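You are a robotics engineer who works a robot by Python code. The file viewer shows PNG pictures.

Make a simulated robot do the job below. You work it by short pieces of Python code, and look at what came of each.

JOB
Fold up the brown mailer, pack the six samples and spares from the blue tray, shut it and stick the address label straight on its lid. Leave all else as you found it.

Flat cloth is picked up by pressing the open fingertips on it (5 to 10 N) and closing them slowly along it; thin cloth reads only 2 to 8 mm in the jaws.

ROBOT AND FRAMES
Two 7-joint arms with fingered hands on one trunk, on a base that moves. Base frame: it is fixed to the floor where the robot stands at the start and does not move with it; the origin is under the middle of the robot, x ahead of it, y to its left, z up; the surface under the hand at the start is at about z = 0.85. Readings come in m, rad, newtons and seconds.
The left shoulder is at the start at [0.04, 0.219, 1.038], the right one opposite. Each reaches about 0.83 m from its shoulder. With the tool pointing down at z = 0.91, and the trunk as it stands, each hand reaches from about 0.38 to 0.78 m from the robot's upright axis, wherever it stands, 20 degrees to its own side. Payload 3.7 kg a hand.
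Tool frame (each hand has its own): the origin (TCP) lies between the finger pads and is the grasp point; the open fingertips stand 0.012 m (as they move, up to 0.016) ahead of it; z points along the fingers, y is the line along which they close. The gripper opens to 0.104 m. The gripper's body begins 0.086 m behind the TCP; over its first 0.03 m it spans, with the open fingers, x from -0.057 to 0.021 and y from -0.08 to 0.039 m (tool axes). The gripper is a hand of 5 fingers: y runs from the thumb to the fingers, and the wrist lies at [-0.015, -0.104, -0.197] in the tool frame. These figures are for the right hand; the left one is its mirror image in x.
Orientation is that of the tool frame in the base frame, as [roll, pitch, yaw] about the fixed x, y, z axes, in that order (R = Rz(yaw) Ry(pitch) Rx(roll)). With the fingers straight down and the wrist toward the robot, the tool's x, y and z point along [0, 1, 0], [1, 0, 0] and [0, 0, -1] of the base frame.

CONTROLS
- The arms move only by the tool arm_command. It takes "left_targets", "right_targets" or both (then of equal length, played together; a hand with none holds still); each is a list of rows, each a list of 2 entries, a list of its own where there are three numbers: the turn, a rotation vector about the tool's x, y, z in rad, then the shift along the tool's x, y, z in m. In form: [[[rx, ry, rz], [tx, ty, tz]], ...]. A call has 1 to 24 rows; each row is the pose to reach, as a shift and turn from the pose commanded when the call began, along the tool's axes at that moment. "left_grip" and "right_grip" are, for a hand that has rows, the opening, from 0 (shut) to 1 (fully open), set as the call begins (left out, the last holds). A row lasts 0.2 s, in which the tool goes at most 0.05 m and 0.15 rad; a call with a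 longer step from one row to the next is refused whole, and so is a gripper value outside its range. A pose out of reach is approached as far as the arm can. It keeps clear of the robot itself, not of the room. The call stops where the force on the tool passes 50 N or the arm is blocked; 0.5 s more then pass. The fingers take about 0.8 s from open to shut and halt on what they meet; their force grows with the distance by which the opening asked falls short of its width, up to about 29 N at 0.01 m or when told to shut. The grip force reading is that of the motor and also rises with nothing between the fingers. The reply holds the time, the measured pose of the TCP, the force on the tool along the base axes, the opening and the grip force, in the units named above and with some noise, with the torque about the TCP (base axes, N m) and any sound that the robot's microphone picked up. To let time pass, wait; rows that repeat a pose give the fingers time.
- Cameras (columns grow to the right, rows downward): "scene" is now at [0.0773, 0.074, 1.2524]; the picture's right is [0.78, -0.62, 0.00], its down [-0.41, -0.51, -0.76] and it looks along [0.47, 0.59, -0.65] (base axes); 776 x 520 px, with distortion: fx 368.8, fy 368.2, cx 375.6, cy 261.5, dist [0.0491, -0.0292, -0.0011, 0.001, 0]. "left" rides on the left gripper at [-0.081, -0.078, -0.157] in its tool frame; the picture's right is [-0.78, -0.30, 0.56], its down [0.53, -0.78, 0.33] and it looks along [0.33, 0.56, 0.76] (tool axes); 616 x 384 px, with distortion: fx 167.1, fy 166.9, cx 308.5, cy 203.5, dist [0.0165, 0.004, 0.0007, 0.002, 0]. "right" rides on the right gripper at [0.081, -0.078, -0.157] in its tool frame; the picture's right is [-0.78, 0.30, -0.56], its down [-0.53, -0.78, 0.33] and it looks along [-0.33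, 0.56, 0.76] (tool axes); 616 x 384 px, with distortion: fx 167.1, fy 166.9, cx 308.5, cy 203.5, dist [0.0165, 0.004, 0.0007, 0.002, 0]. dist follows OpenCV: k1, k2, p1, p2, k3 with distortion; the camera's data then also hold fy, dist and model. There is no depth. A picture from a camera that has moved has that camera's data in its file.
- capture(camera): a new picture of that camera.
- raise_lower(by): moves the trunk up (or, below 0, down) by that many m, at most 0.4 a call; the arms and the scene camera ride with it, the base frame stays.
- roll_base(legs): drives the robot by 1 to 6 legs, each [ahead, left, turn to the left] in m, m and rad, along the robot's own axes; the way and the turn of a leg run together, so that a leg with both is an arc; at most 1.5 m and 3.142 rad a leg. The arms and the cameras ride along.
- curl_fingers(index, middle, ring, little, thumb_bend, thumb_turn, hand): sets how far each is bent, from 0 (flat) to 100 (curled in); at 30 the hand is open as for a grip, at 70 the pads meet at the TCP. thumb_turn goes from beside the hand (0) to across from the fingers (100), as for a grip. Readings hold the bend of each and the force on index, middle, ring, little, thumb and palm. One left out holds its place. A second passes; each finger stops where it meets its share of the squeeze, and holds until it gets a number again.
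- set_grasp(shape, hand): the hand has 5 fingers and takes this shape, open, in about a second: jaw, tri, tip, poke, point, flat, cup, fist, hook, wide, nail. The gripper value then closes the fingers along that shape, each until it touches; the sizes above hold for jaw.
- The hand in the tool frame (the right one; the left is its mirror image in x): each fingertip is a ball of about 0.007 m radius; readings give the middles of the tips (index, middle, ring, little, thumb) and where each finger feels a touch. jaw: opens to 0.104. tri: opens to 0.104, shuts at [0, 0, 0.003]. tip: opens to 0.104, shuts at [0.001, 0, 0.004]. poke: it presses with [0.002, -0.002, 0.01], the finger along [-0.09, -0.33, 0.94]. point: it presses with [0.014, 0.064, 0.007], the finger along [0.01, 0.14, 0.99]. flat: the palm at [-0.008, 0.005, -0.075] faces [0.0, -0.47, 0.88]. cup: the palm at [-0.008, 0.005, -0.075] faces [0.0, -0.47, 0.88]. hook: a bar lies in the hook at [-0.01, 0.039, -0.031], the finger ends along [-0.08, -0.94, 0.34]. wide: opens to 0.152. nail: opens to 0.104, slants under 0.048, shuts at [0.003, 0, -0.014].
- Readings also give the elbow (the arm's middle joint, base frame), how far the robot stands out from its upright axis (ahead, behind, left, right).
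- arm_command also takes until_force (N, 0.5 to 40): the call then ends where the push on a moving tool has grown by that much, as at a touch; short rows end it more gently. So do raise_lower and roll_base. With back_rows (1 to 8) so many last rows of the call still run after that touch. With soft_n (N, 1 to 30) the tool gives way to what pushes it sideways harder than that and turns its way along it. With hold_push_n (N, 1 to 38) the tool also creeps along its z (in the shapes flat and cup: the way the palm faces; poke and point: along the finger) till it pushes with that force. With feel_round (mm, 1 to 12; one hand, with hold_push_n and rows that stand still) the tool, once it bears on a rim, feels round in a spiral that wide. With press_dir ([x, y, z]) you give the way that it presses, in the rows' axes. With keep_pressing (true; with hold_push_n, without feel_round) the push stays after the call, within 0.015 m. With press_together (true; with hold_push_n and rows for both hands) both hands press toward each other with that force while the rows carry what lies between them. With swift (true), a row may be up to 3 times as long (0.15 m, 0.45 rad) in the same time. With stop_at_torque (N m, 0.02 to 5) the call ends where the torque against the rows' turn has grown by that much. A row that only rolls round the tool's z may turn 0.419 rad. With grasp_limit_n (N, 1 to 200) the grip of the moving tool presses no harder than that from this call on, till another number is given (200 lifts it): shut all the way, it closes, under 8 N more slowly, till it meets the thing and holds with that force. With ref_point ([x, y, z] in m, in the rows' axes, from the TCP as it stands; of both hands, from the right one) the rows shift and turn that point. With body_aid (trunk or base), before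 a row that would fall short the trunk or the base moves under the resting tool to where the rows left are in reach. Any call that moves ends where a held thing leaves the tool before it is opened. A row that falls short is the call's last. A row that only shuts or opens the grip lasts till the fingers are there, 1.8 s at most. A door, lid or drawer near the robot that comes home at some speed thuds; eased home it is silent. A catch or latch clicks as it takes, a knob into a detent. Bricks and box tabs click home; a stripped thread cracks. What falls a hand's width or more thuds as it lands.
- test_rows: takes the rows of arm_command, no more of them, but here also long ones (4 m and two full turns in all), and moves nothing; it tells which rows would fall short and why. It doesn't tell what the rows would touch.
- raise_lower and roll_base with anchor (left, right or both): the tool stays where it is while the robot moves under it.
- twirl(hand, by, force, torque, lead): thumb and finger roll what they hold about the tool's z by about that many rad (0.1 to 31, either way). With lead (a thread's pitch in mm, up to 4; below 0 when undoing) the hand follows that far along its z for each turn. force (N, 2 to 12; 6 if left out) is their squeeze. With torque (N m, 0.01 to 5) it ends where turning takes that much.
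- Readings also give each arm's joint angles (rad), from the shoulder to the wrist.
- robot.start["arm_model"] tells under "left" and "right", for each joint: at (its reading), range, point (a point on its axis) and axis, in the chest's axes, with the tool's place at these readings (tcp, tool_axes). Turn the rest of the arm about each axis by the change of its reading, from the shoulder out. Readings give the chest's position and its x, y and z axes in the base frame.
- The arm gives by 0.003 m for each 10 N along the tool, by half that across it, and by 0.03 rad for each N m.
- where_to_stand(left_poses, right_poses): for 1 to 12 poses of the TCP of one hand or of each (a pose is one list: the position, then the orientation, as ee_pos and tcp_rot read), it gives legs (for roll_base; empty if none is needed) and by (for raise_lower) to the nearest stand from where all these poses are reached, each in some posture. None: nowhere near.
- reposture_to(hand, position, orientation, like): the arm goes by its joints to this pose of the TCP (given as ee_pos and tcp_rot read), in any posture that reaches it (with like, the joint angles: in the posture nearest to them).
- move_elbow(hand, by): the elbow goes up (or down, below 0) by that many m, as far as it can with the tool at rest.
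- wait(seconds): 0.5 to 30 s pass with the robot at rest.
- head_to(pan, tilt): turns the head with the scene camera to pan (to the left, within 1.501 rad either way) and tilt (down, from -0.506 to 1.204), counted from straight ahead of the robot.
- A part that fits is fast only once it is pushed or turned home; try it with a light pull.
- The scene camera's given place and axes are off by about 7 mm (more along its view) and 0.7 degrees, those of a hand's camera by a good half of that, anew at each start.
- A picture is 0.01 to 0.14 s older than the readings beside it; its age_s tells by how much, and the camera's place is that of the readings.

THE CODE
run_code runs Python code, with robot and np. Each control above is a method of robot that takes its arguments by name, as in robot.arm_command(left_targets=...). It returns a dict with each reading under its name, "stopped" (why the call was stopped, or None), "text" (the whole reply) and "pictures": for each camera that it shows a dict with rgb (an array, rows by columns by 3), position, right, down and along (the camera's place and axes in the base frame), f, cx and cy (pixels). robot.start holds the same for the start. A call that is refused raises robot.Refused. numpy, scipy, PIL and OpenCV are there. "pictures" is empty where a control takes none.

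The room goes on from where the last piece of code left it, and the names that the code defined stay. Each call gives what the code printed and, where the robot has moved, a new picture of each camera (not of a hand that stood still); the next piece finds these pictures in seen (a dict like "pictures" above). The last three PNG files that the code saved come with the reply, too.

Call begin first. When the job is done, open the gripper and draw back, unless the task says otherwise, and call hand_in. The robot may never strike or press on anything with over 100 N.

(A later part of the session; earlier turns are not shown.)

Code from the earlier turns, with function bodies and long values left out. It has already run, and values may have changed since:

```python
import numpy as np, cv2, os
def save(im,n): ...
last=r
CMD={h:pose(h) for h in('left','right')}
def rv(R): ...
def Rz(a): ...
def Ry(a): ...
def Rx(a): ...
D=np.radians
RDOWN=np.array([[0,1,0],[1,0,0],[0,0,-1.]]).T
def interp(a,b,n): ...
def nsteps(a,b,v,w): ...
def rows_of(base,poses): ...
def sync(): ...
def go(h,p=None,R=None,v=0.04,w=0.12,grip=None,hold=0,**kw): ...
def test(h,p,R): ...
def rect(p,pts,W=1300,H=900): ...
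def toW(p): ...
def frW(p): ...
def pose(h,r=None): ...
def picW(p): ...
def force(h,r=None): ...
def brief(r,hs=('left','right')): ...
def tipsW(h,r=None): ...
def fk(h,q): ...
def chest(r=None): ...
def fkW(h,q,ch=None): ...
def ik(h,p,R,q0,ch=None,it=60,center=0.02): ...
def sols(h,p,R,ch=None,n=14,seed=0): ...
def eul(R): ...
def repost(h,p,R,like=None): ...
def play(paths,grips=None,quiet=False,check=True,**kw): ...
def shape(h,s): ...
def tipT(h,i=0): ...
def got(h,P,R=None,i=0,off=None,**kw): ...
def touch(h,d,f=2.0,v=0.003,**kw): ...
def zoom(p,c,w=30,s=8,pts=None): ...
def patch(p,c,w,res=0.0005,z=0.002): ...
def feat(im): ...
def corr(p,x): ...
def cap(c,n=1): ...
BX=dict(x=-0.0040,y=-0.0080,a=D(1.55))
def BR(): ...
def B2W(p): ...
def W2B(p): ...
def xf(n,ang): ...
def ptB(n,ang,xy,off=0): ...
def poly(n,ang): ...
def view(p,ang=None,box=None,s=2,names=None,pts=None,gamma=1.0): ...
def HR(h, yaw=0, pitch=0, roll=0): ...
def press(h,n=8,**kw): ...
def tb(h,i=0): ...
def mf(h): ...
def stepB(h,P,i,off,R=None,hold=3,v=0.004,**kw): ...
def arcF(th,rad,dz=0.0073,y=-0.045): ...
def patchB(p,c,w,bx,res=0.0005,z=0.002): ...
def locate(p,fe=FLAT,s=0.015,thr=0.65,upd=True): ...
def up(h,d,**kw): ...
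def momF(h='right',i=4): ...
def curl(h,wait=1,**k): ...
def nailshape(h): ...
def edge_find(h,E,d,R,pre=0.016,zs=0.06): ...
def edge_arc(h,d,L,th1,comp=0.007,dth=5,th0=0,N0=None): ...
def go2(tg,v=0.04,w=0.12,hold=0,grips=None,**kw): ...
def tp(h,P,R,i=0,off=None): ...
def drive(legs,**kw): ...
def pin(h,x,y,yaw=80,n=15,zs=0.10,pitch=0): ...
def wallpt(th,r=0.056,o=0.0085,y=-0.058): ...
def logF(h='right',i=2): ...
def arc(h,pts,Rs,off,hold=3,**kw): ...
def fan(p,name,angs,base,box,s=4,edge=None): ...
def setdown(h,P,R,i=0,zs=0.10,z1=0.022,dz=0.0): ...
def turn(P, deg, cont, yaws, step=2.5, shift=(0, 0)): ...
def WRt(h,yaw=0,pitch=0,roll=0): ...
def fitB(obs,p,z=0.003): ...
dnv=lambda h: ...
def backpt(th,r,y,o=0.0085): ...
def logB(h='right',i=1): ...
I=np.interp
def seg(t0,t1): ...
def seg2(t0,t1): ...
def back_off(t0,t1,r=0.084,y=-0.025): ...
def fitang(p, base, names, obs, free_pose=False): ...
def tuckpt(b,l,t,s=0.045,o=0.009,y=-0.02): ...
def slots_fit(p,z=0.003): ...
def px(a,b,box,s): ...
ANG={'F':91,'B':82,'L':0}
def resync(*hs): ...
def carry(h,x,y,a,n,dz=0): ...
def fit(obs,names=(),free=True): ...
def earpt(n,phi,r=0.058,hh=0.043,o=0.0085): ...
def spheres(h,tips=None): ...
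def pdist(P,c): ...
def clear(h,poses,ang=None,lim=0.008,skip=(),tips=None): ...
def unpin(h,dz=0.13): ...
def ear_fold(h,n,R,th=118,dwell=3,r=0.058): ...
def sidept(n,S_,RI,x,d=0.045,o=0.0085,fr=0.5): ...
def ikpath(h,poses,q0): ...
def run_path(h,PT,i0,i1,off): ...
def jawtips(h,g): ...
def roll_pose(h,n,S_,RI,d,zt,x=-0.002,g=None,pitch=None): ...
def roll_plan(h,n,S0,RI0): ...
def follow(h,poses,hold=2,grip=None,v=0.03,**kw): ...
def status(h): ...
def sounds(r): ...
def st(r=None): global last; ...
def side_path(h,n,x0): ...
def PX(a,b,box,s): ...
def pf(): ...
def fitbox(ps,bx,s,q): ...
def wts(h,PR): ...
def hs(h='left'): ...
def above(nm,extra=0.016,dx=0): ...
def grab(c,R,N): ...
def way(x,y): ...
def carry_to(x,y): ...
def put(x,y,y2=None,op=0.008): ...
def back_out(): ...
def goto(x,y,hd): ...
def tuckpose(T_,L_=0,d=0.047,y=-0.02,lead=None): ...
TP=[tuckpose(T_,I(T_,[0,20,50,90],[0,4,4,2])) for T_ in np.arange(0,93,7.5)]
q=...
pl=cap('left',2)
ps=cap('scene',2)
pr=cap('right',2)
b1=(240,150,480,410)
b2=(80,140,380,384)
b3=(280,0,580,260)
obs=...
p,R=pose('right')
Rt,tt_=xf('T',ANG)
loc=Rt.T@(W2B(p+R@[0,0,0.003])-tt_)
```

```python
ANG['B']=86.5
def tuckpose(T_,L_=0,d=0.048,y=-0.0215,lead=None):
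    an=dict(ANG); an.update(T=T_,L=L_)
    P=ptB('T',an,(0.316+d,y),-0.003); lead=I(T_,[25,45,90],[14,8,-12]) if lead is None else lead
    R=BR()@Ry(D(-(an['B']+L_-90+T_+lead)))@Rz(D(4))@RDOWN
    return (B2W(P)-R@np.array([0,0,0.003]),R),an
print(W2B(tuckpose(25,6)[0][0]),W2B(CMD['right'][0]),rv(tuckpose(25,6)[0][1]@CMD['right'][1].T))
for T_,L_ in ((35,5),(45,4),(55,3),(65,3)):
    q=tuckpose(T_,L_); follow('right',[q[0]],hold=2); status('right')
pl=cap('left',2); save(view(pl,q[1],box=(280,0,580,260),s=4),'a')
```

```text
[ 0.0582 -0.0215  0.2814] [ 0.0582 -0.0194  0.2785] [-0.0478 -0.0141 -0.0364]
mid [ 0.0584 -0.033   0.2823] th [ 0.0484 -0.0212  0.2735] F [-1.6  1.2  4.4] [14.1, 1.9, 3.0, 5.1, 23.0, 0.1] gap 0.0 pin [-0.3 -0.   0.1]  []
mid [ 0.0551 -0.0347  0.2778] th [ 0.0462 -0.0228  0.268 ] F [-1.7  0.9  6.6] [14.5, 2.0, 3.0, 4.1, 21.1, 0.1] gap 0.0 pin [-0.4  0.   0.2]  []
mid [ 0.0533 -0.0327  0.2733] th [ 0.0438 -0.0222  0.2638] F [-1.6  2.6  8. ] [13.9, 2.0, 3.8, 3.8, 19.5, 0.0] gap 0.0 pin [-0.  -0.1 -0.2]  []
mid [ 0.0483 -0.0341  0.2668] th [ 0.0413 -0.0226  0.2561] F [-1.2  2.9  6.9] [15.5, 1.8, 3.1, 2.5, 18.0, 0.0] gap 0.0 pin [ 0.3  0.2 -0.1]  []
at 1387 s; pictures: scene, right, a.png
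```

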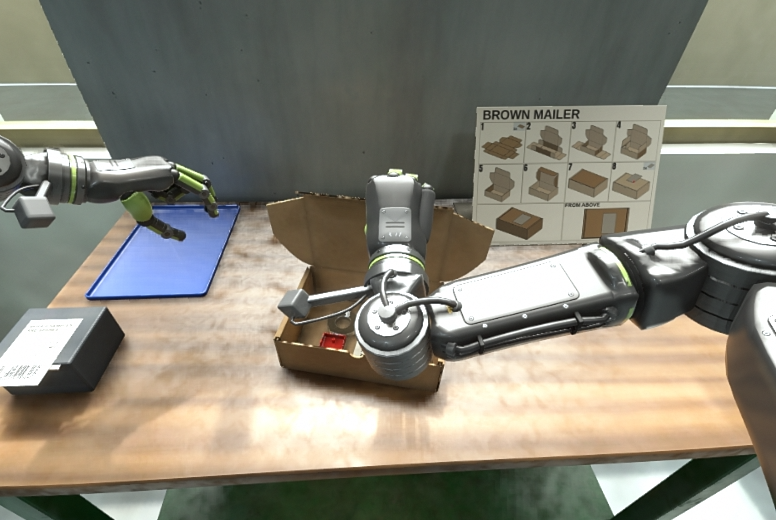

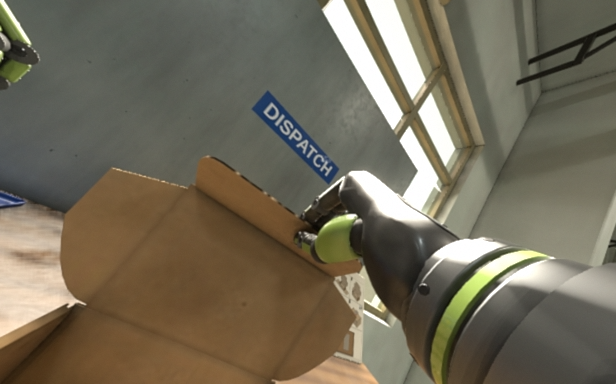

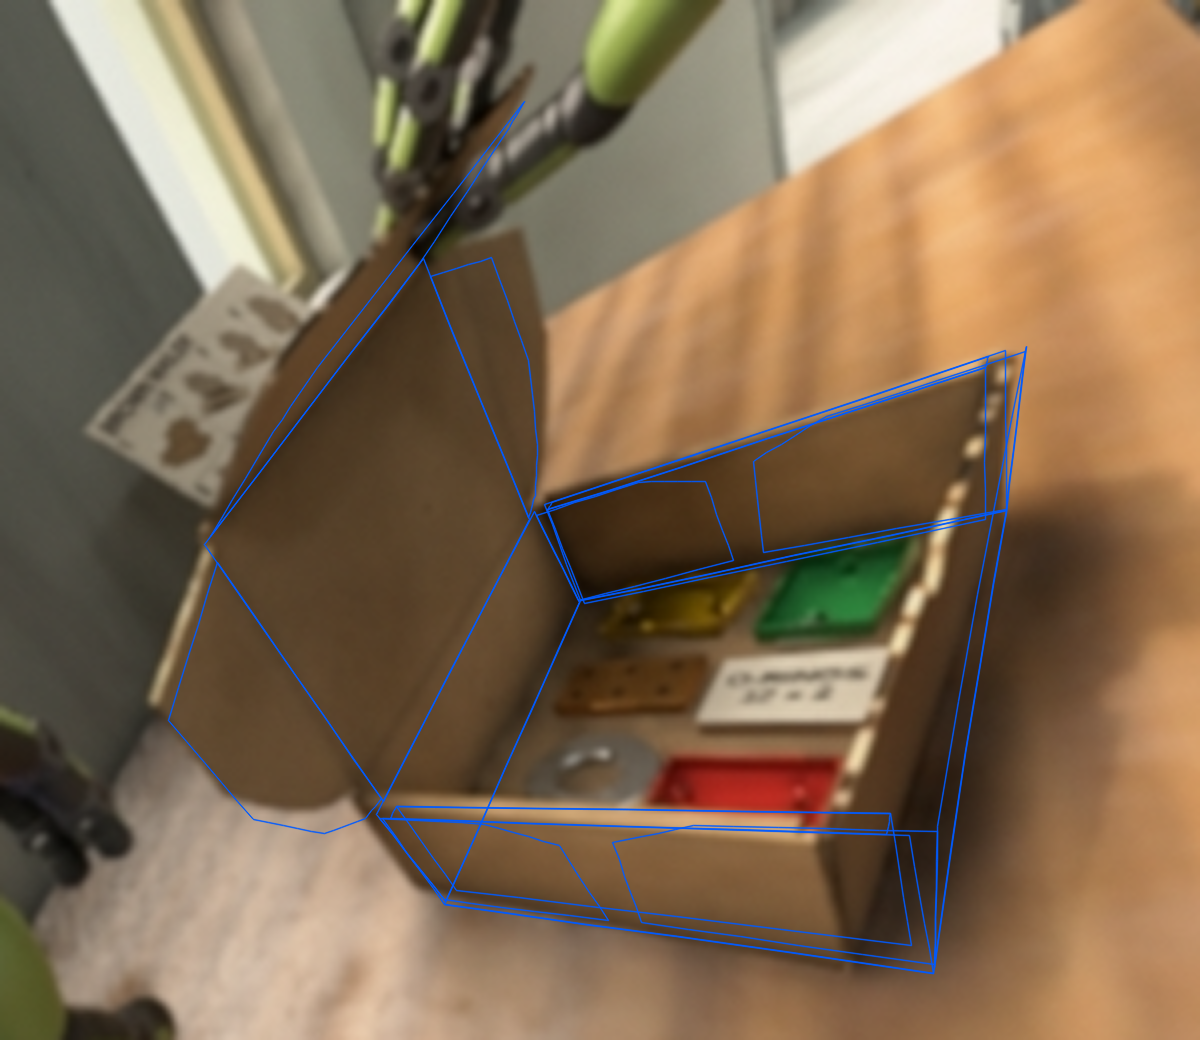

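```python
go('right',grip=0,hold=3,grasp_limit_n=10,quiet=True); status('right')
for T_,L_ in ((75,3),(85,3),(93,3)):
    q=tuckpose(T_,L_); follow('right',[q[0]],hold=2); status('right')
st(robot.wait(seconds=2))
pl=cap('left',2); save(view(pl,q[1],box=(280,0,580,260),s=4),'a')
```

```text
mid [ 0.0492 -0.0332  0.2679] th [ 0.0421 -0.0233  0.2563] F [-1.1  2.2  6.1] [9.2, 0.9, 1.9, 1.9, 9.3, 0.0] gap 0.0 pin [ 0.2 -0.2  0.2]  []
mid [ 0.0455 -0.0334  0.2581] th [ 0.0391 -0.0235  0.2444] F [-1.9 -0.2  6.5] [9.9, 1.1, 2.1, 1.2, 8.8, 0.1] gap 0.0 pin [ 0.1 -0.  -0. ]  []
mid [ 0.043  -0.0328  0.2508] th [ 0.0376 -0.0237  0.2366] F [-0.9  0.7  5.8] [9.3, 1.3, 1.4, 0.2, 7.7, 0.1] gap 0.0 pin [-0.1  0.1  0. ]  []
mid [ 0.0411 -0.0326  0.2441] th [ 0.0372 -0.0235  0.2294] F [-0.8  0.9  5.8] [9.6, 1.4, 1.6, 0.0, 7.5, 0.1] gap 0.0 pin [0.2 0.1 0.1]  []
at 1393 s; pictures: scene, right, a.png
```

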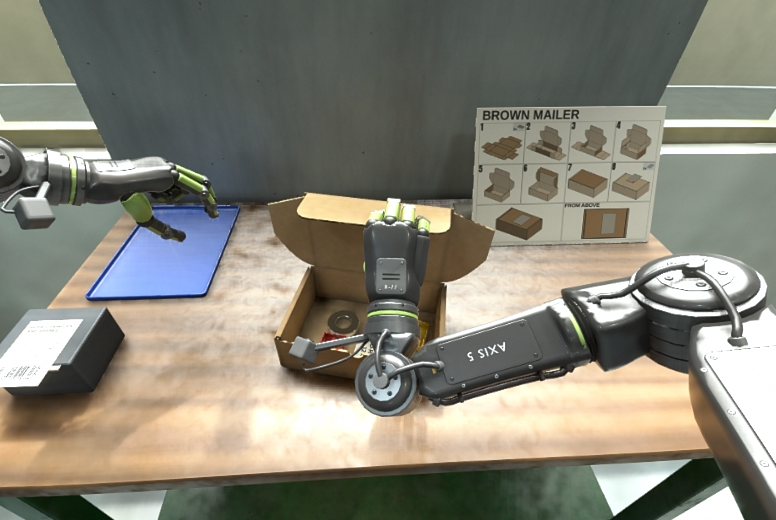

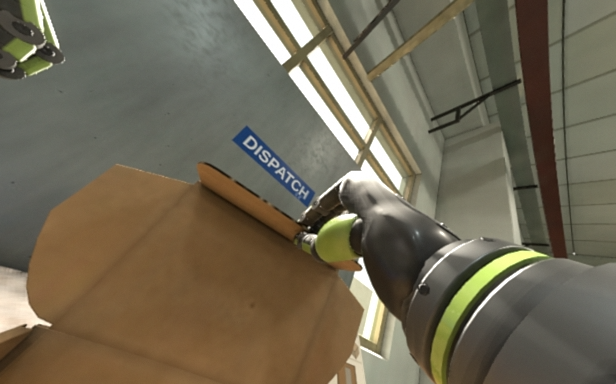

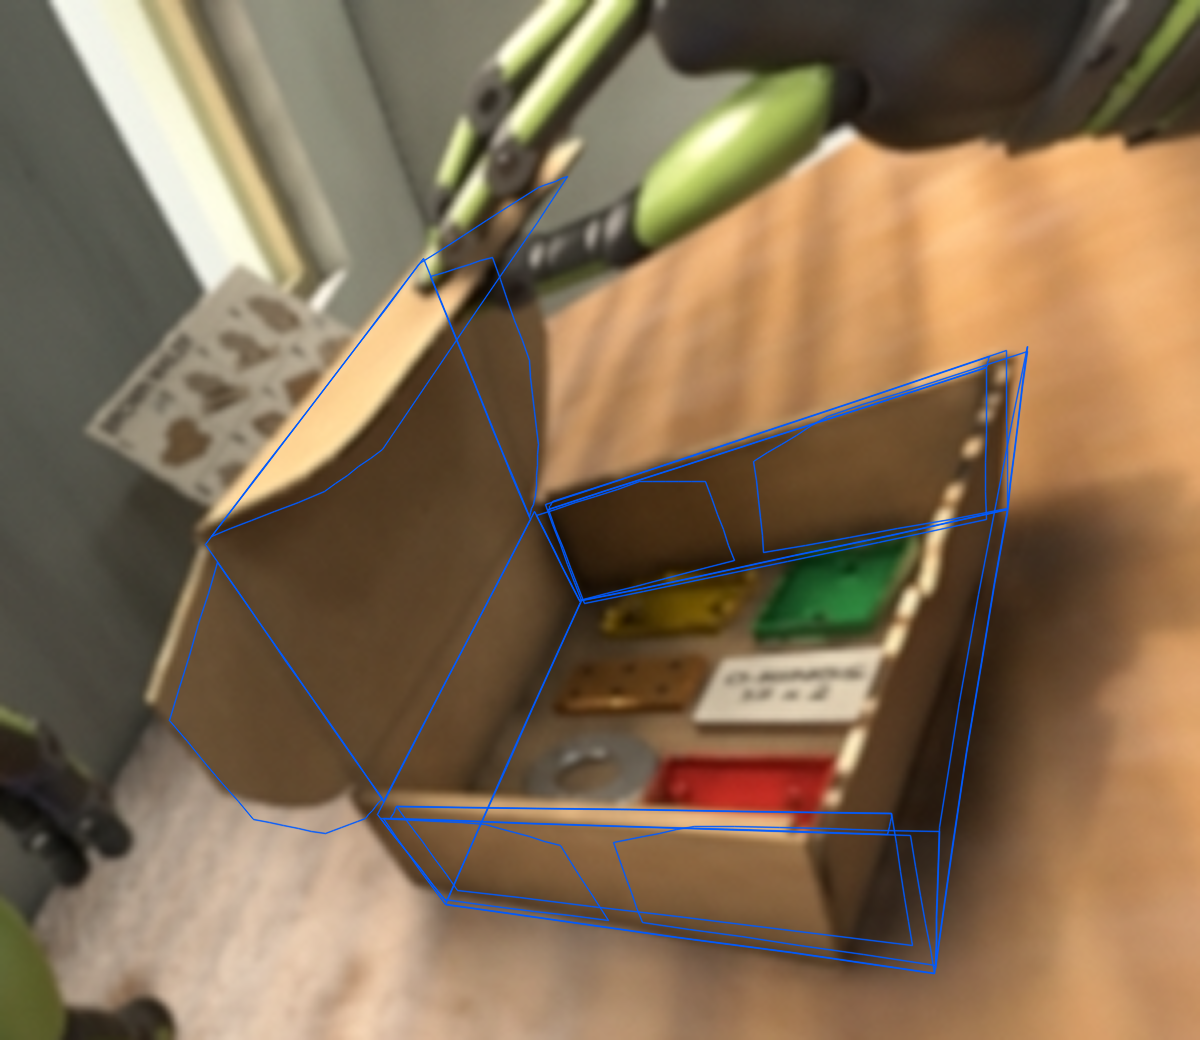

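```python
for T_,L_ in ((80,3),(68,2)):
    q=tuckpose(T_,L_,lead=-6); follow('right',[q[0]],hold=2); status('right')
go('right',grip=0.4,hold=4,quiet=True)
go('right',CMD['right'][0]-0.06*CMD['right'][1][:,2],quiet=True)
go('right',[-0.03,-0.38,0.24],WRt('right',45,30),quiet=True)
ps=cap('scene',3); pl=cap('left',2); pr=cap('right',2)
save(view(ps,None,box=b1,s=5),'b'); save(view(pl,None,box=b3,s=4),'a')
```

```text
mid [ 0.0448 -0.0328  0.254 ] th [ 0.0392 -0.0232  0.2397] F [0.1 1.2 2.2] [8.5, 0.7, 0.8, 0.1, 7.2, 0.0] gap 0.0 pin [ 0.1 -0.1 -0. ]  []
mid [ 0.0523 -0.0337  0.2617] th [ 0.0436 -0.0249  0.249 ] F [0.6 0.7 1.2] [8.4, 0.7, 0.4, 0.1, 8.2, 0.1] gap 0.0 pin [-0.1  0.5  0.2]  []
at 1400 s; pictures: scene, right, b.png, a.png
```

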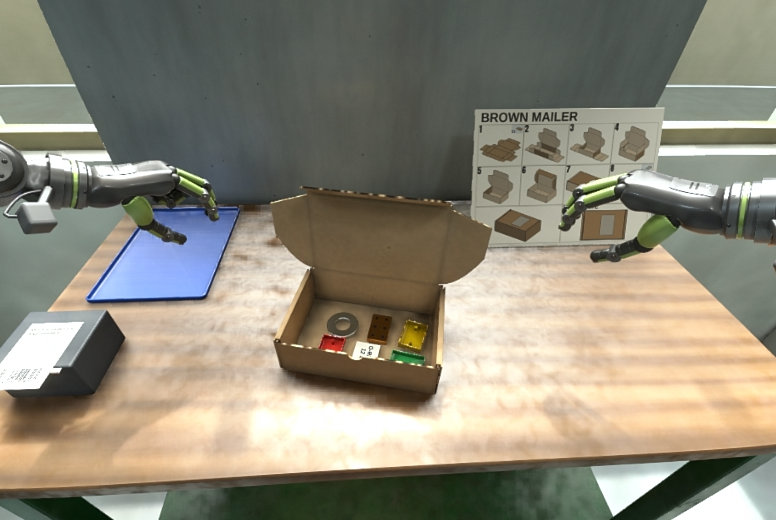

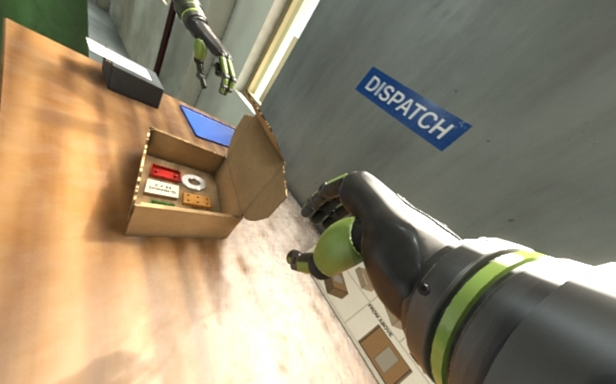

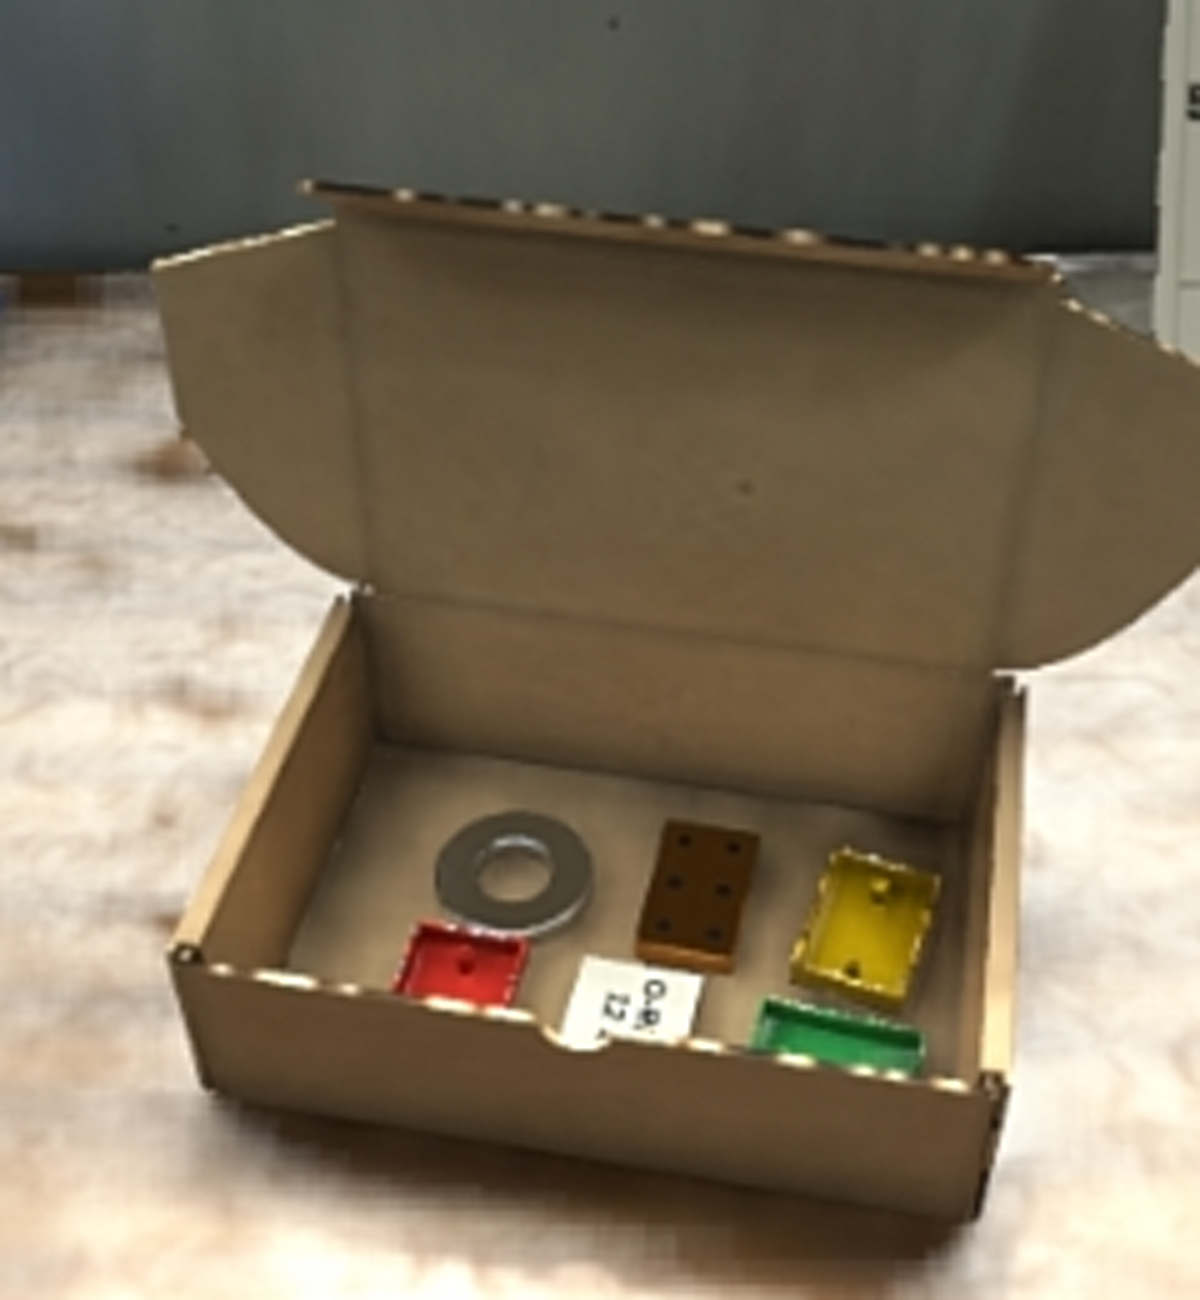

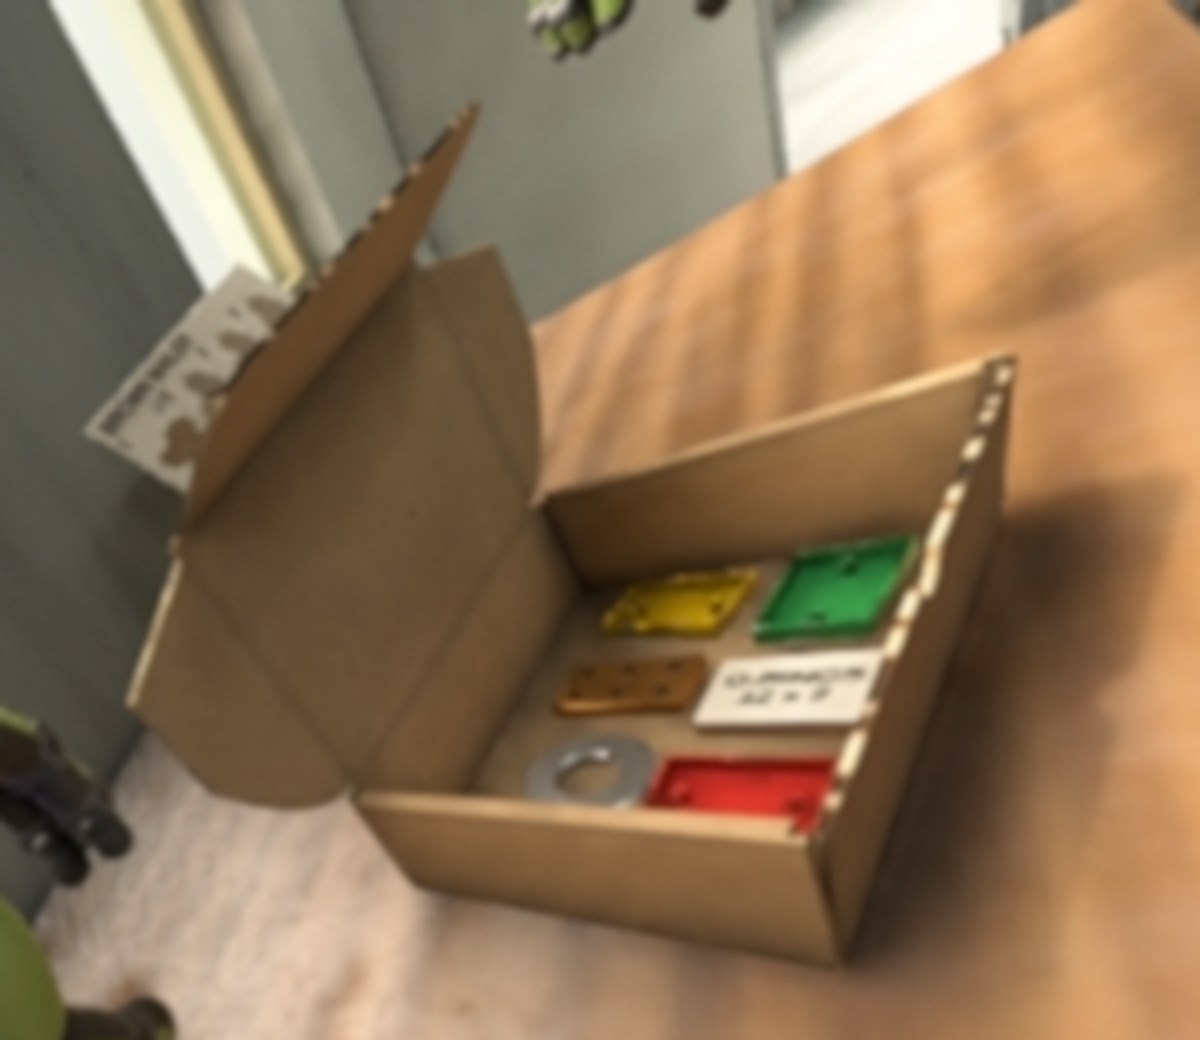

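```python
obs=[(ps,'F',(-0.082,0.1225),PX(210,1086,b1,5)),(ps,'F',(-0.082,-0.1225),PX(968,1220,b1,5)),(ps,'F',(-0.158,0.1225),PX(178,964,b1,5)),(ps,'F',(-0.158,-0.1225),PX(998,1092,b1,5)),
 (ps,'B',(0.157,0.1225),PX(354,592,b1,5)),(ps,'B',(0.157,-0.1225),PX(1012,676,b1,5)),(ps,'Wl',(0.284,0.18),PX(154,264,b1,5)),(ps,'T',(0.384,0.097),PX(312,184,b1,5)),
 (pl,'Wl',(0.284,0.18),PX(132,704,b3,4)),(pl,'Wr',(0.284,-0.18),PX(494,246,b3,4)),(pl,'T',(0.384,-0.097),PX(474,102,b3,4)),(pl,'Sl',(-0.082,0.1245),PX(836,964,b3,4)),(pl,'Sl',(0.082,0.1245),PX(420,884,b3,4))]
fit(obs,['F','B','L','T'])
R=HR('right',4,10)
go('right',B2W([-0.07,-0.16,0.15]),HR('right',20,10),grip=0.35,quiet=True)
go('right',B2W([-0.084,0.0,0.11]),R,quiet=True); resync('right')
go('right',B2W([-0.0845,0.0,0.05]),R,quiet=True,v=0.02,until_force=3)
go('right',grip=0,hold=6,grasp_limit_n=14,quiet=True); status('right')
carry('right',-0.03,-0.075,0.0,14)
go('right',grip=0.35,hold=4,quiet=True); up('right',0.08)
go('right',[-0.03,-0.38,0.2],WRt('right',45,30),quiet=True)
ps=cap('scene',3); save(view(ps,ANG,box=b1,s=5),'b')
```

```text
pose -0.0033 -0.0931 -13.82 {'F': 85.7, 'B': 87.3, 'L': -1.1, 'T': 58.4} [ 1.8  0.8 -0.9 -1.  -0.3 -0.3 -1.   0.1 -0.2 -0.4  0.4  0.3  0.5  1.   2.1 -0.4  0.5  1.4 -0.4  1.2  1.  -0.4  0.6  1.1 -1.2  0.7]
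mid [-0.0775 -0.0121  0.0486] th [-0.0918 -0.0018  0.046 ] F [0.1 0.3 0. ] [7.3, 2.4, 2.4, 1.2, 13.1, 0.1] gap 0.0 pin [ 0.1  0.  -0.2]  []
  R p [-0.1159 -0.0769  0.0504] F [ 0.8 -0.4 -0.3] gap 0.0 ff [11.7, 1.4, 0.2, 0.1, 12.3, 0.0]
at 1421 s; pictures: scene, right, b.png
```

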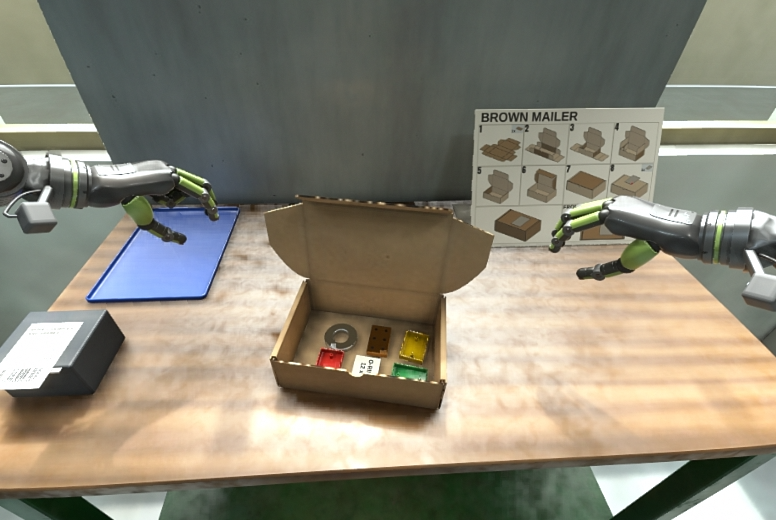

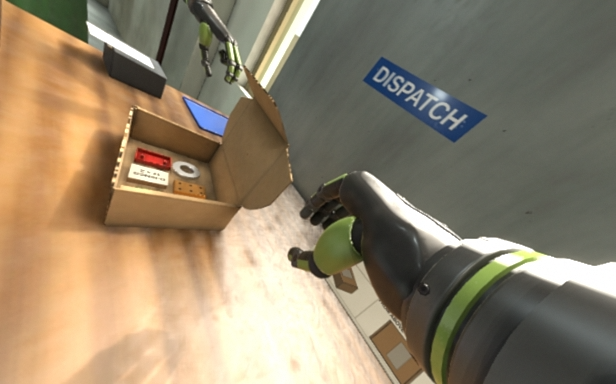

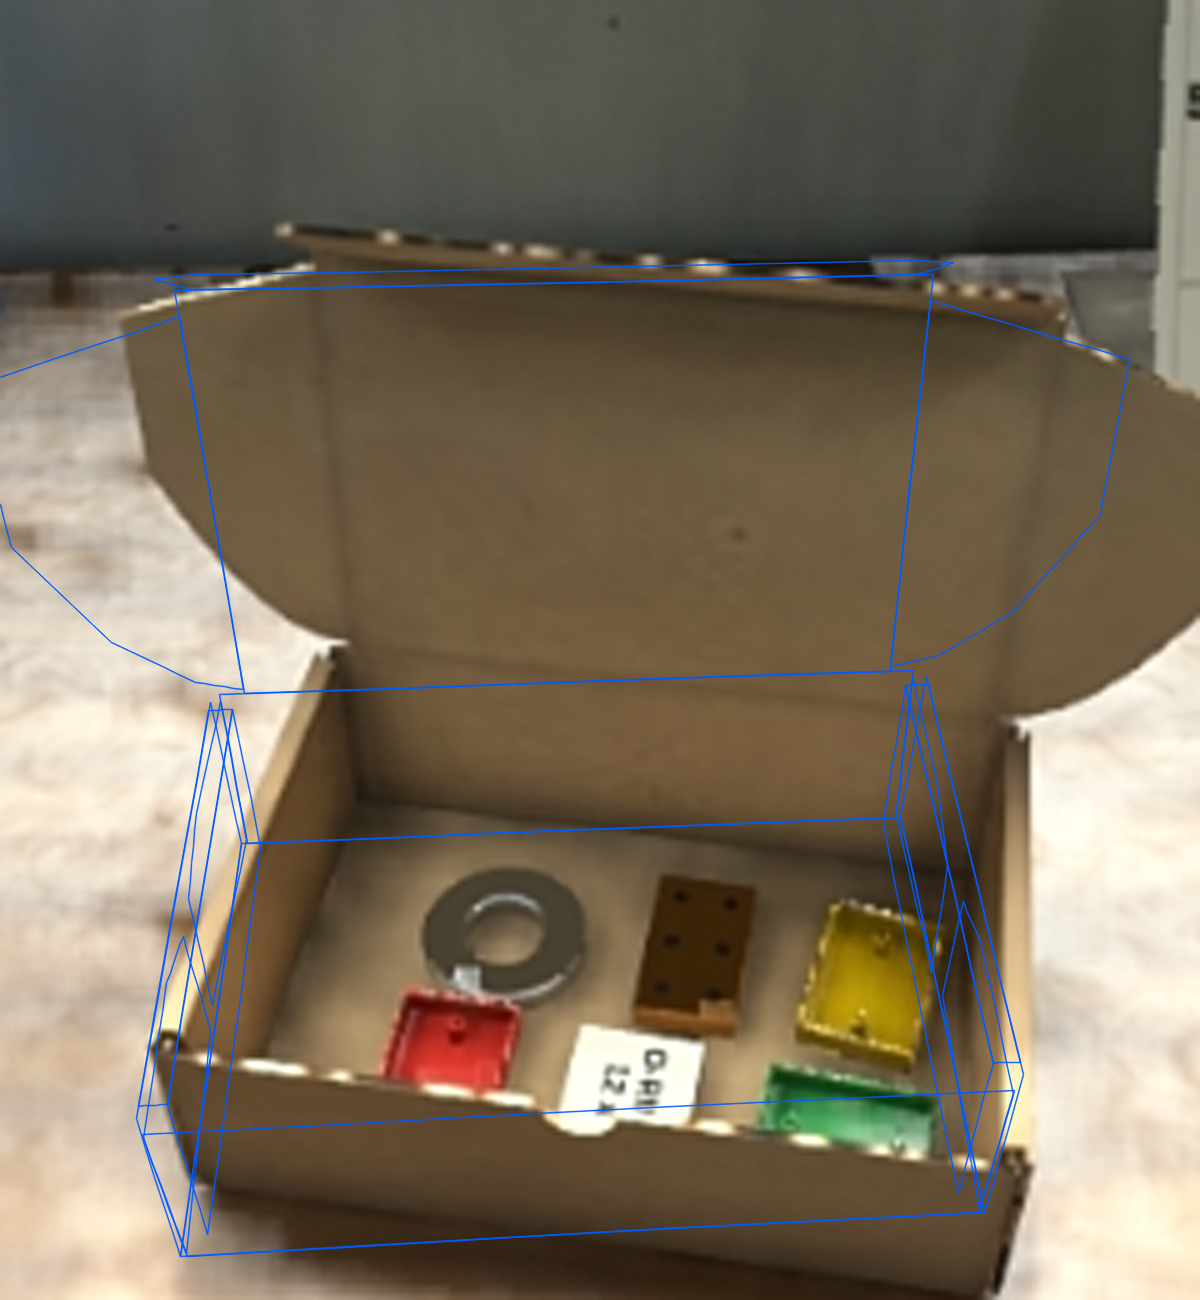

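```python
fitbox(ps,b1,5,[(196,1178),(988,1297),(160,1052),(1022,1170),(328,646),(1018,722)])
a=BX['a']; goto(BX['x']-0.50*np.cos(a),BX['y']-0.50*np.sin(a),np.degrees(a))
print(W2B(pose('left')[0]),W2B(pose('right')[0]))
ps=cap('scene',3); pl=cap('left',2); pr=cap('right',2)
b1=(240,160,500,420); save(view(ps,ANG,box=b1,s=5),'b')
```

```text
pose -0.0329 -0.0911 -12.02 {'F': 87.1, 'B': 85.5} [ 1.4  1.  -0.9 -0.5 -0.1  0.2 -1.  -0.2  0.8  0.  -0.1  0.3]
[-0.0193, 0.1576, 0.184] None [-0.5224  0.0128  0.3234]
[0.0814 0.2743 0.2002] [ 0.0153 -0.2801  0.2026]
at 1423 s; pictures: scene, right, left, b.png
```

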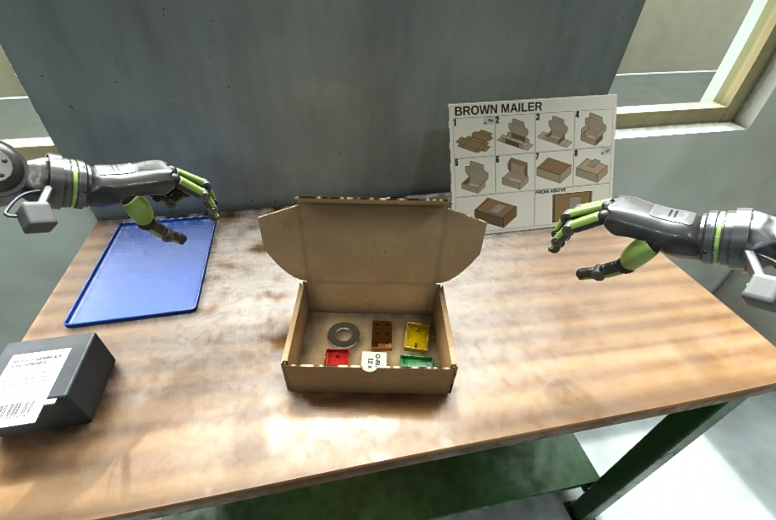

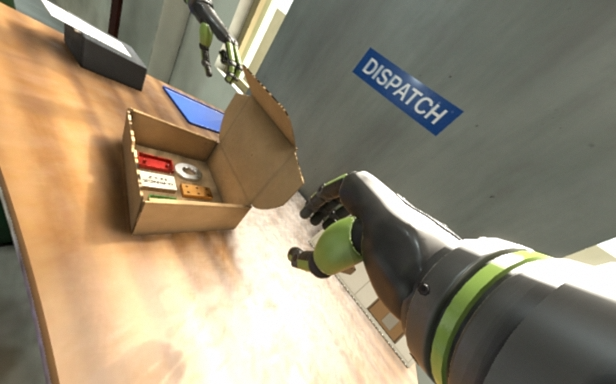

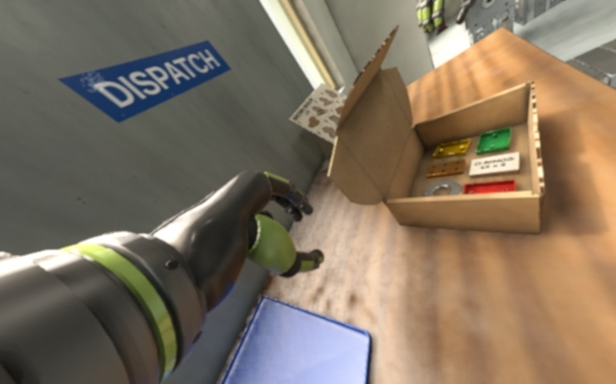

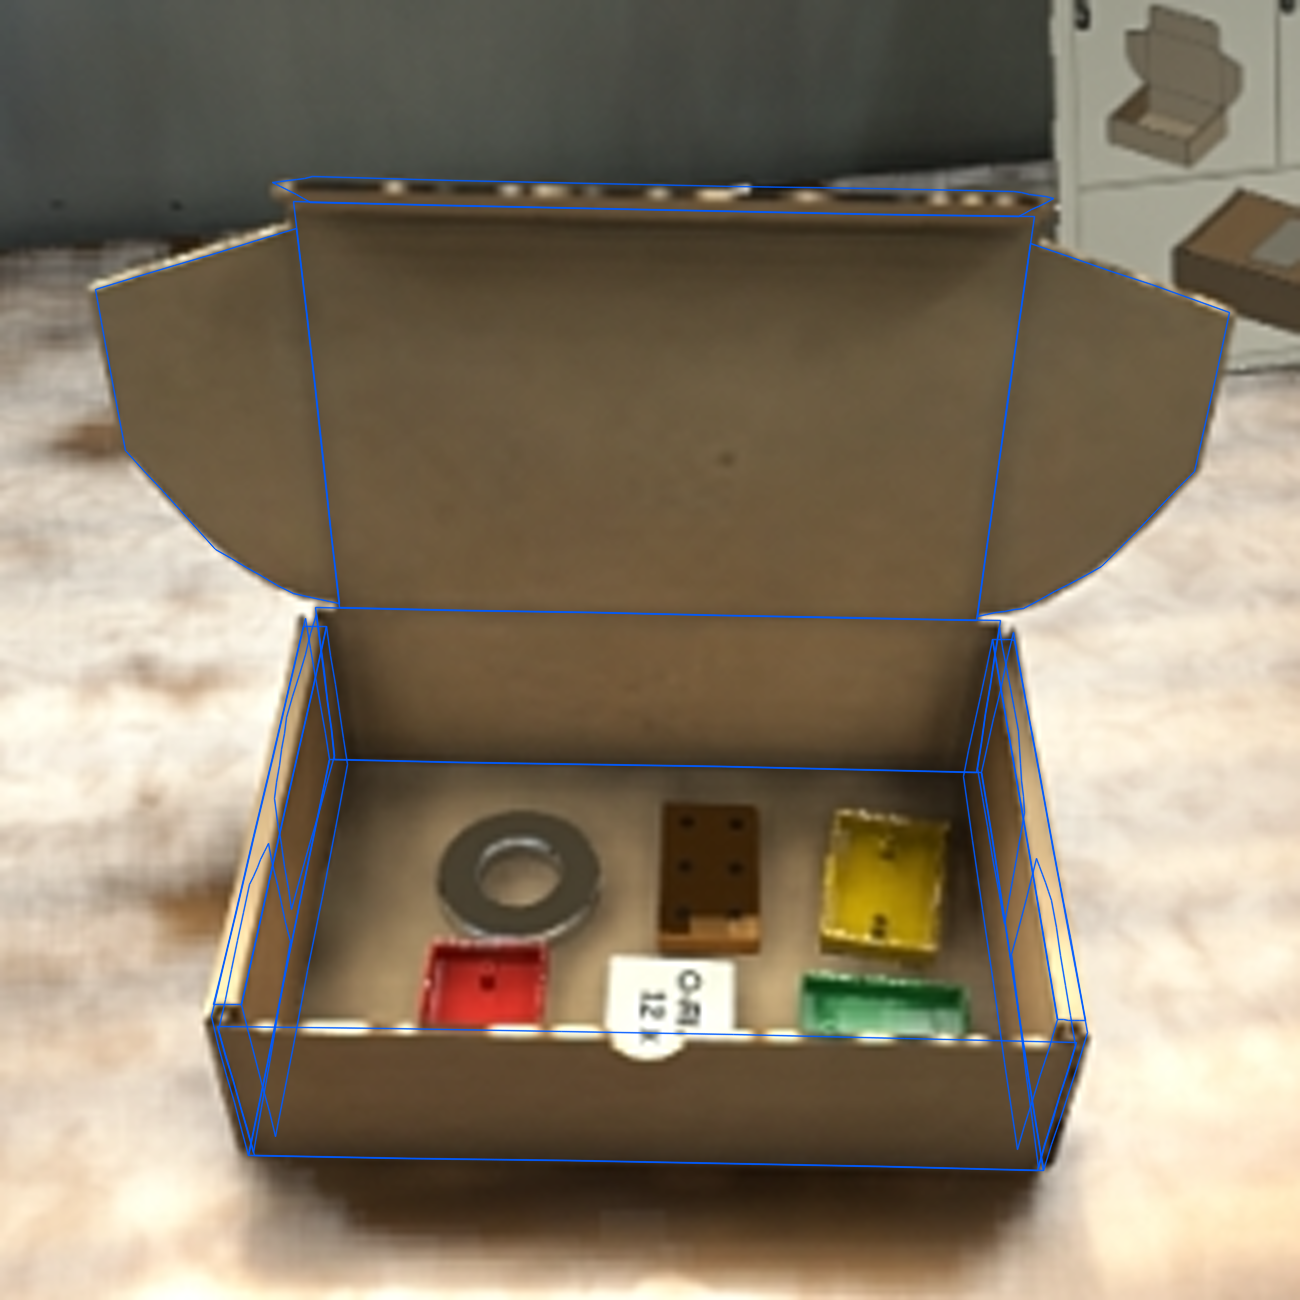

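```python
HN={'left':'l','right':'r'}; SG={'left':1,'right':-1}
def wingpose(h,W_,L_,d=0.048,sl=0.105,lead=None,phi=15):
    s=SG[h]; an=dict(ANG); an.update(Wl=W_,Wr=W_,L=L_)
    P=ptB('W'+HN[h],an,(0.157+sl,s*(0.114+d)))
    lead=I(W_,[0,12,45,92],[0,8,-2,-22]) if lead is None else lead
    z=np.array([0,-s*np.cos(D(phi)),-np.sin(D(phi))]); y=np.array([1.,0,0]); R0=np.stack([np.cross(y,z),y,z],1)
    R=BR()@Ry(D(90-an['B']-L_))@Rz(D(s*(W_+lead)))@R0
    return (B2W(P)-R@np.array([0,0,0.003]),R),an
L0=ANG['L']
WS=np.arange(0,93,7.67); WP={h:[wingpose(h,W_,L0+I(W_,[0,12,40,92],[0,4,3,2])) for W_ in WS] for h in HN}
def tritips(h,g):
    m=1 if h=='right' else -1; y=0.008+0.052*g
    return np.array([[0.008,y,0.004],[-0.009,y,0.004],[-0.025,-0.006,-0.06],[-0.037,-0.008,-0.065],[0,-y,0.003]])*[m,1,1]
for h in HN:
    print(h,last[h+'_joint angles']); p,R=WP[h][0][0]
    for s_ in sols(h,p,R): print('  sol',s_[0].round(2),round(s_[1],2),W2B(s_[2]).round(2))
    a=CMD[h]; pre=(p-0.06*R[:,2],R)
    ikpath(h,interp(a,pre,8)+[q[0] for q in WP[h]],last[h+'_joint angles'])
    clear(h,[q[0] for q in WP[h]],[q[1] for q in WP[h]],lim=0.008,tips=tritips(h,0.02))
    p,R=WP[h][-1][0]; print('wrist',W2B(p+R@[-0.015*(-SG[h]),-0.104,-0.197]).round(3),'cam',W2B(p+R@[-0.081*SG[h],-0.078,-0.157]).round(3))
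```

```text
left [0.942, 0.911, -0.517, 1.456, 1.723, -1.117, -0.646]
  sol [ 0.65  0.38 -0.01  1.41  1.38 -1.23  0.6 ] 0.78 [-0.27  0.34  0.1 ]
  sol [ 0.67  0.52 -0.18  1.41 -1.61  1.08 -2.52] 0.48 [-0.27  0.37  0.12]
  sol [ 1.75  0.89 -2.18  1.41  0.48  0.49  2.61] 0.39 [-0.25  0.45  0.35]
  sol [ 0.92  0.86 -0.85  1.41 -1.04  0.67 -2.66] 0.34 [-0.28  0.45  0.2 ]
  sol [ 1.83  0.85 -2.32  1.41 -2.48 -0.53 -0.65] 0.24 [-0.25  0.45  0.37]
  sol [ 1.77 -0.25  2.22  1.41 -0.75 -1.73 -0.7 ] 0.15 [-0.15  0.15  0.37]
  sol [-1.14  2.47  0.42  1.41  1.13  0.72  2.24] 0.01 [-0.22  0.41  0.41]
    0 [ 0.91  0.84 -0.43  1.39  1.7  -1.18 -0.52]
    10 [ 0.42  0.61 -0.22  1.88  0.92 -0.76  1.28]
    20 [ 0.32 -0.03 -0.48  2.13 -0.72 -1.38  1.96]
  margin [0.83 0.82 0.81 0.81 0.81 0.82 0.84 0.87 0.95 0.81 0.63 0.54 0.47 0.4  0.36 0.32 0.31 0.31 0.32 0.34 0.37]
clear left {'Wl/index': (0.001, 2), 'Wl/indextip': (-0.0008, 12), 'Wl/middle': (0.0058, 2), 'Wl/middletip': (0.0008, 2), 'Wl/thumb': (-0.004, 12), 'Wl/thumbtip': (-0.0001, 12)}
wrist [-0.171  0.082  0.235] cam [-0.098  0.085  0.313]
right [1.775, 1.36, -1.815, 1.751, 2.484, -0.576, -0.993]
  sol [ 0.65  0.38 -0.01  1.43  1.37 -1.22  0.61] 0.78 [-0.27 -0.34  0.1 ]
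  sol [ 0.67  0.52 -0.19  1.43 -1.62  1.08 -2.51] 0.49 [-0.27 -0.38  0.12]
  sol [ 1.76  0.89 -2.19  1.43  0.49  0.48  2.6 ] 0.38 [-0.25 -0.46  0.35]
  sol [ 0.93  0.87 -0.87  1.43 -1.05  0.65 -2.64] 0.36 [-0.28 -0.45  0.2 ]
  sol [ 1.83  0.85 -2.33  1.43 -2.47 -0.51 -0.66] 0.24 [-0.24 -0.45  0.37]
  sol [ 1.78 -0.26  2.23  1.43 -0.75 -1.72 -0.71] 0.14 [-0.15 -0.16  0.38]
  sol [-1.13  2.47  0.42  1.43  1.13  0.7   2.23] 0.02 [-0.22 -0.41  0.41]
    0 [ 0.97  1.24 -0.83  1.69  2.13 -0.76 -0.6 ]
    10 [ 0.43  0.63 -0.25  1.89  0.9  -0.75  1.32]
    20 [ 0.32 -0.04 -0.5   2.12 -0.73 -1.39  1.96]
  margin [0.73 0.82 0.9  0.98 0.95 0.92 0.9  0.9  0.97 0.8  0.62 0.53 0.46 0.4  0.35 0.32 0.31 0.31 0.32 0.35 0.36]
clear right {'Wr/index': (0.001, 2), 'Wr/indextip': (-0.0008, 12), 'Wr/middle': (0.0058, 2), 'Wr/middletip': (0.0008, 2), 'Wr/thumb': (-0.004, 12), 'Wr/thumbtip': (-0.0001, 12)}
wrist [-0.171 -0.082  0.235] cam [-0.098 -0.085  0.313]
at 1423 s; pictures: none, as the robot has not moved
```

```python
def elb(): print('elbows',{h:toW(last[h+'_elbow']).round(3) for h in HN},chest()[0].round(3))
shape('right','tri')
st(robot.raise_lower(by=0.025)); sync()
PRE={h:(WP[h][0][0][0]-0.065*WP[h][0][0][1][:,2],WP[h][0][0][1]) for h in HN}
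def follow2(PS,hold=2,grips=None,v=0.03,w=0.12,**kw):
    n=len(next(iter(PS.values()))); out={h:[] for h in PS}; a={h:CMD[h] for h in PS}
    for k in range(n):
        m=max(nsteps(a[h],PS[h][k],v,w) for h in PS)
        for h in PS: out[h]+=interp(a[h],PS[h][k],m); a[h]=PS[h][k]
    return play({h:o+[o[-1]]*hold for h,o in out.items()},grips,quiet=True,**kw)
mid={h:interp(CMD[h],PRE[h],2)[0] for h in HN}
follow2({h:[mid[h]] for h in HN},hold=0,grips={h:0.4 for h in HN}); elb()
follow2({h:[PRE[h]] for h in HN}); elb()
```

```text
elbows {'left': array([-0.213,  0.409,  0.222]), 'right': array([-0.455, -0.518,  0.329])} [-0.522  0.013  0.344]
elbows {'left': array([-0.23 ,  0.405,  0.194]), 'right': array([-0.415, -0.494,  0.268])} [-0.522  0.013  0.346]
at 1430 s; pictures: scene, right, left
```

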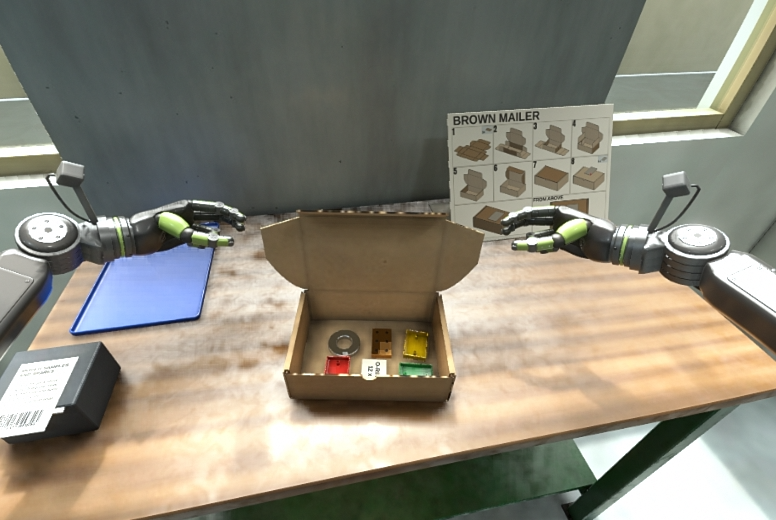

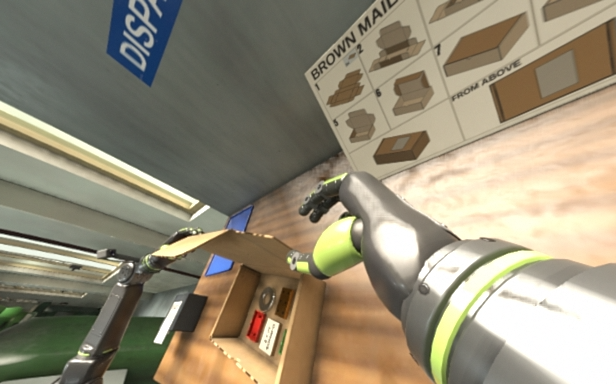

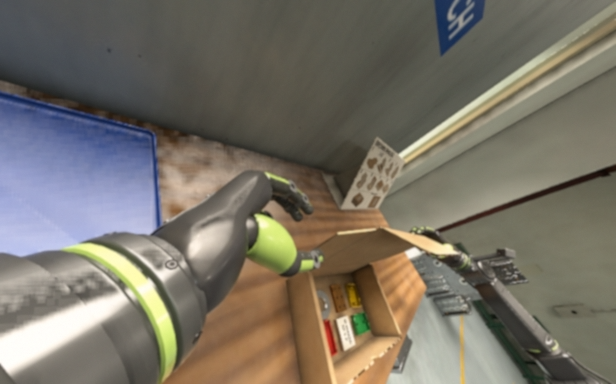

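```python
pcard=cap('right',4); save(view(pcard,box=(300,0,616,190),s=5),'a')
resync('left','right')
follow2({h:[WP[h][0][0]] for h in HN},v=0.015); elb()
ps=cap('scene',2); save(view(ps,ANG,box=(220,170,540,320),s=4),'b')
follow2({h:[WP[h][0][0]] for h in HN},grips={h:0 for h in HN},hold=7,grasp_limit_n=11)
def st2(): print(*[f"{h[0].upper()} idx {tb(h,0).round(3)} th {tb(h,4).round(3)} F {mf(h).round(1)} {last[h+'_finger forces']} g {last[h+'_finger_gap']}" for h in HN],last['stopped'] or '',sep='\n')
st2()
```

```text
elbows {'left': array([-0.222,  0.386,  0.181]), 'right': array([-0.404, -0.487,  0.253])} [-0.522  0.013  0.346]
L idx [0.103 0.159 0.188] th [0.09  0.163 0.181] F [-0.1 -0.7  0. ] [5.7, 4.0, 0.0, 0.0, 9.7, 0.1] g 0.0
R idx [ 0.103 -0.159  0.189] th [ 0.089 -0.163  0.182] F [0.1 0.6 0.2] [5.0, 5.0, 0.1, 0.1, 9.8, 0.0] g 0.0003
at 1436 s; pictures: scene, right, left, a.png, b.png
```

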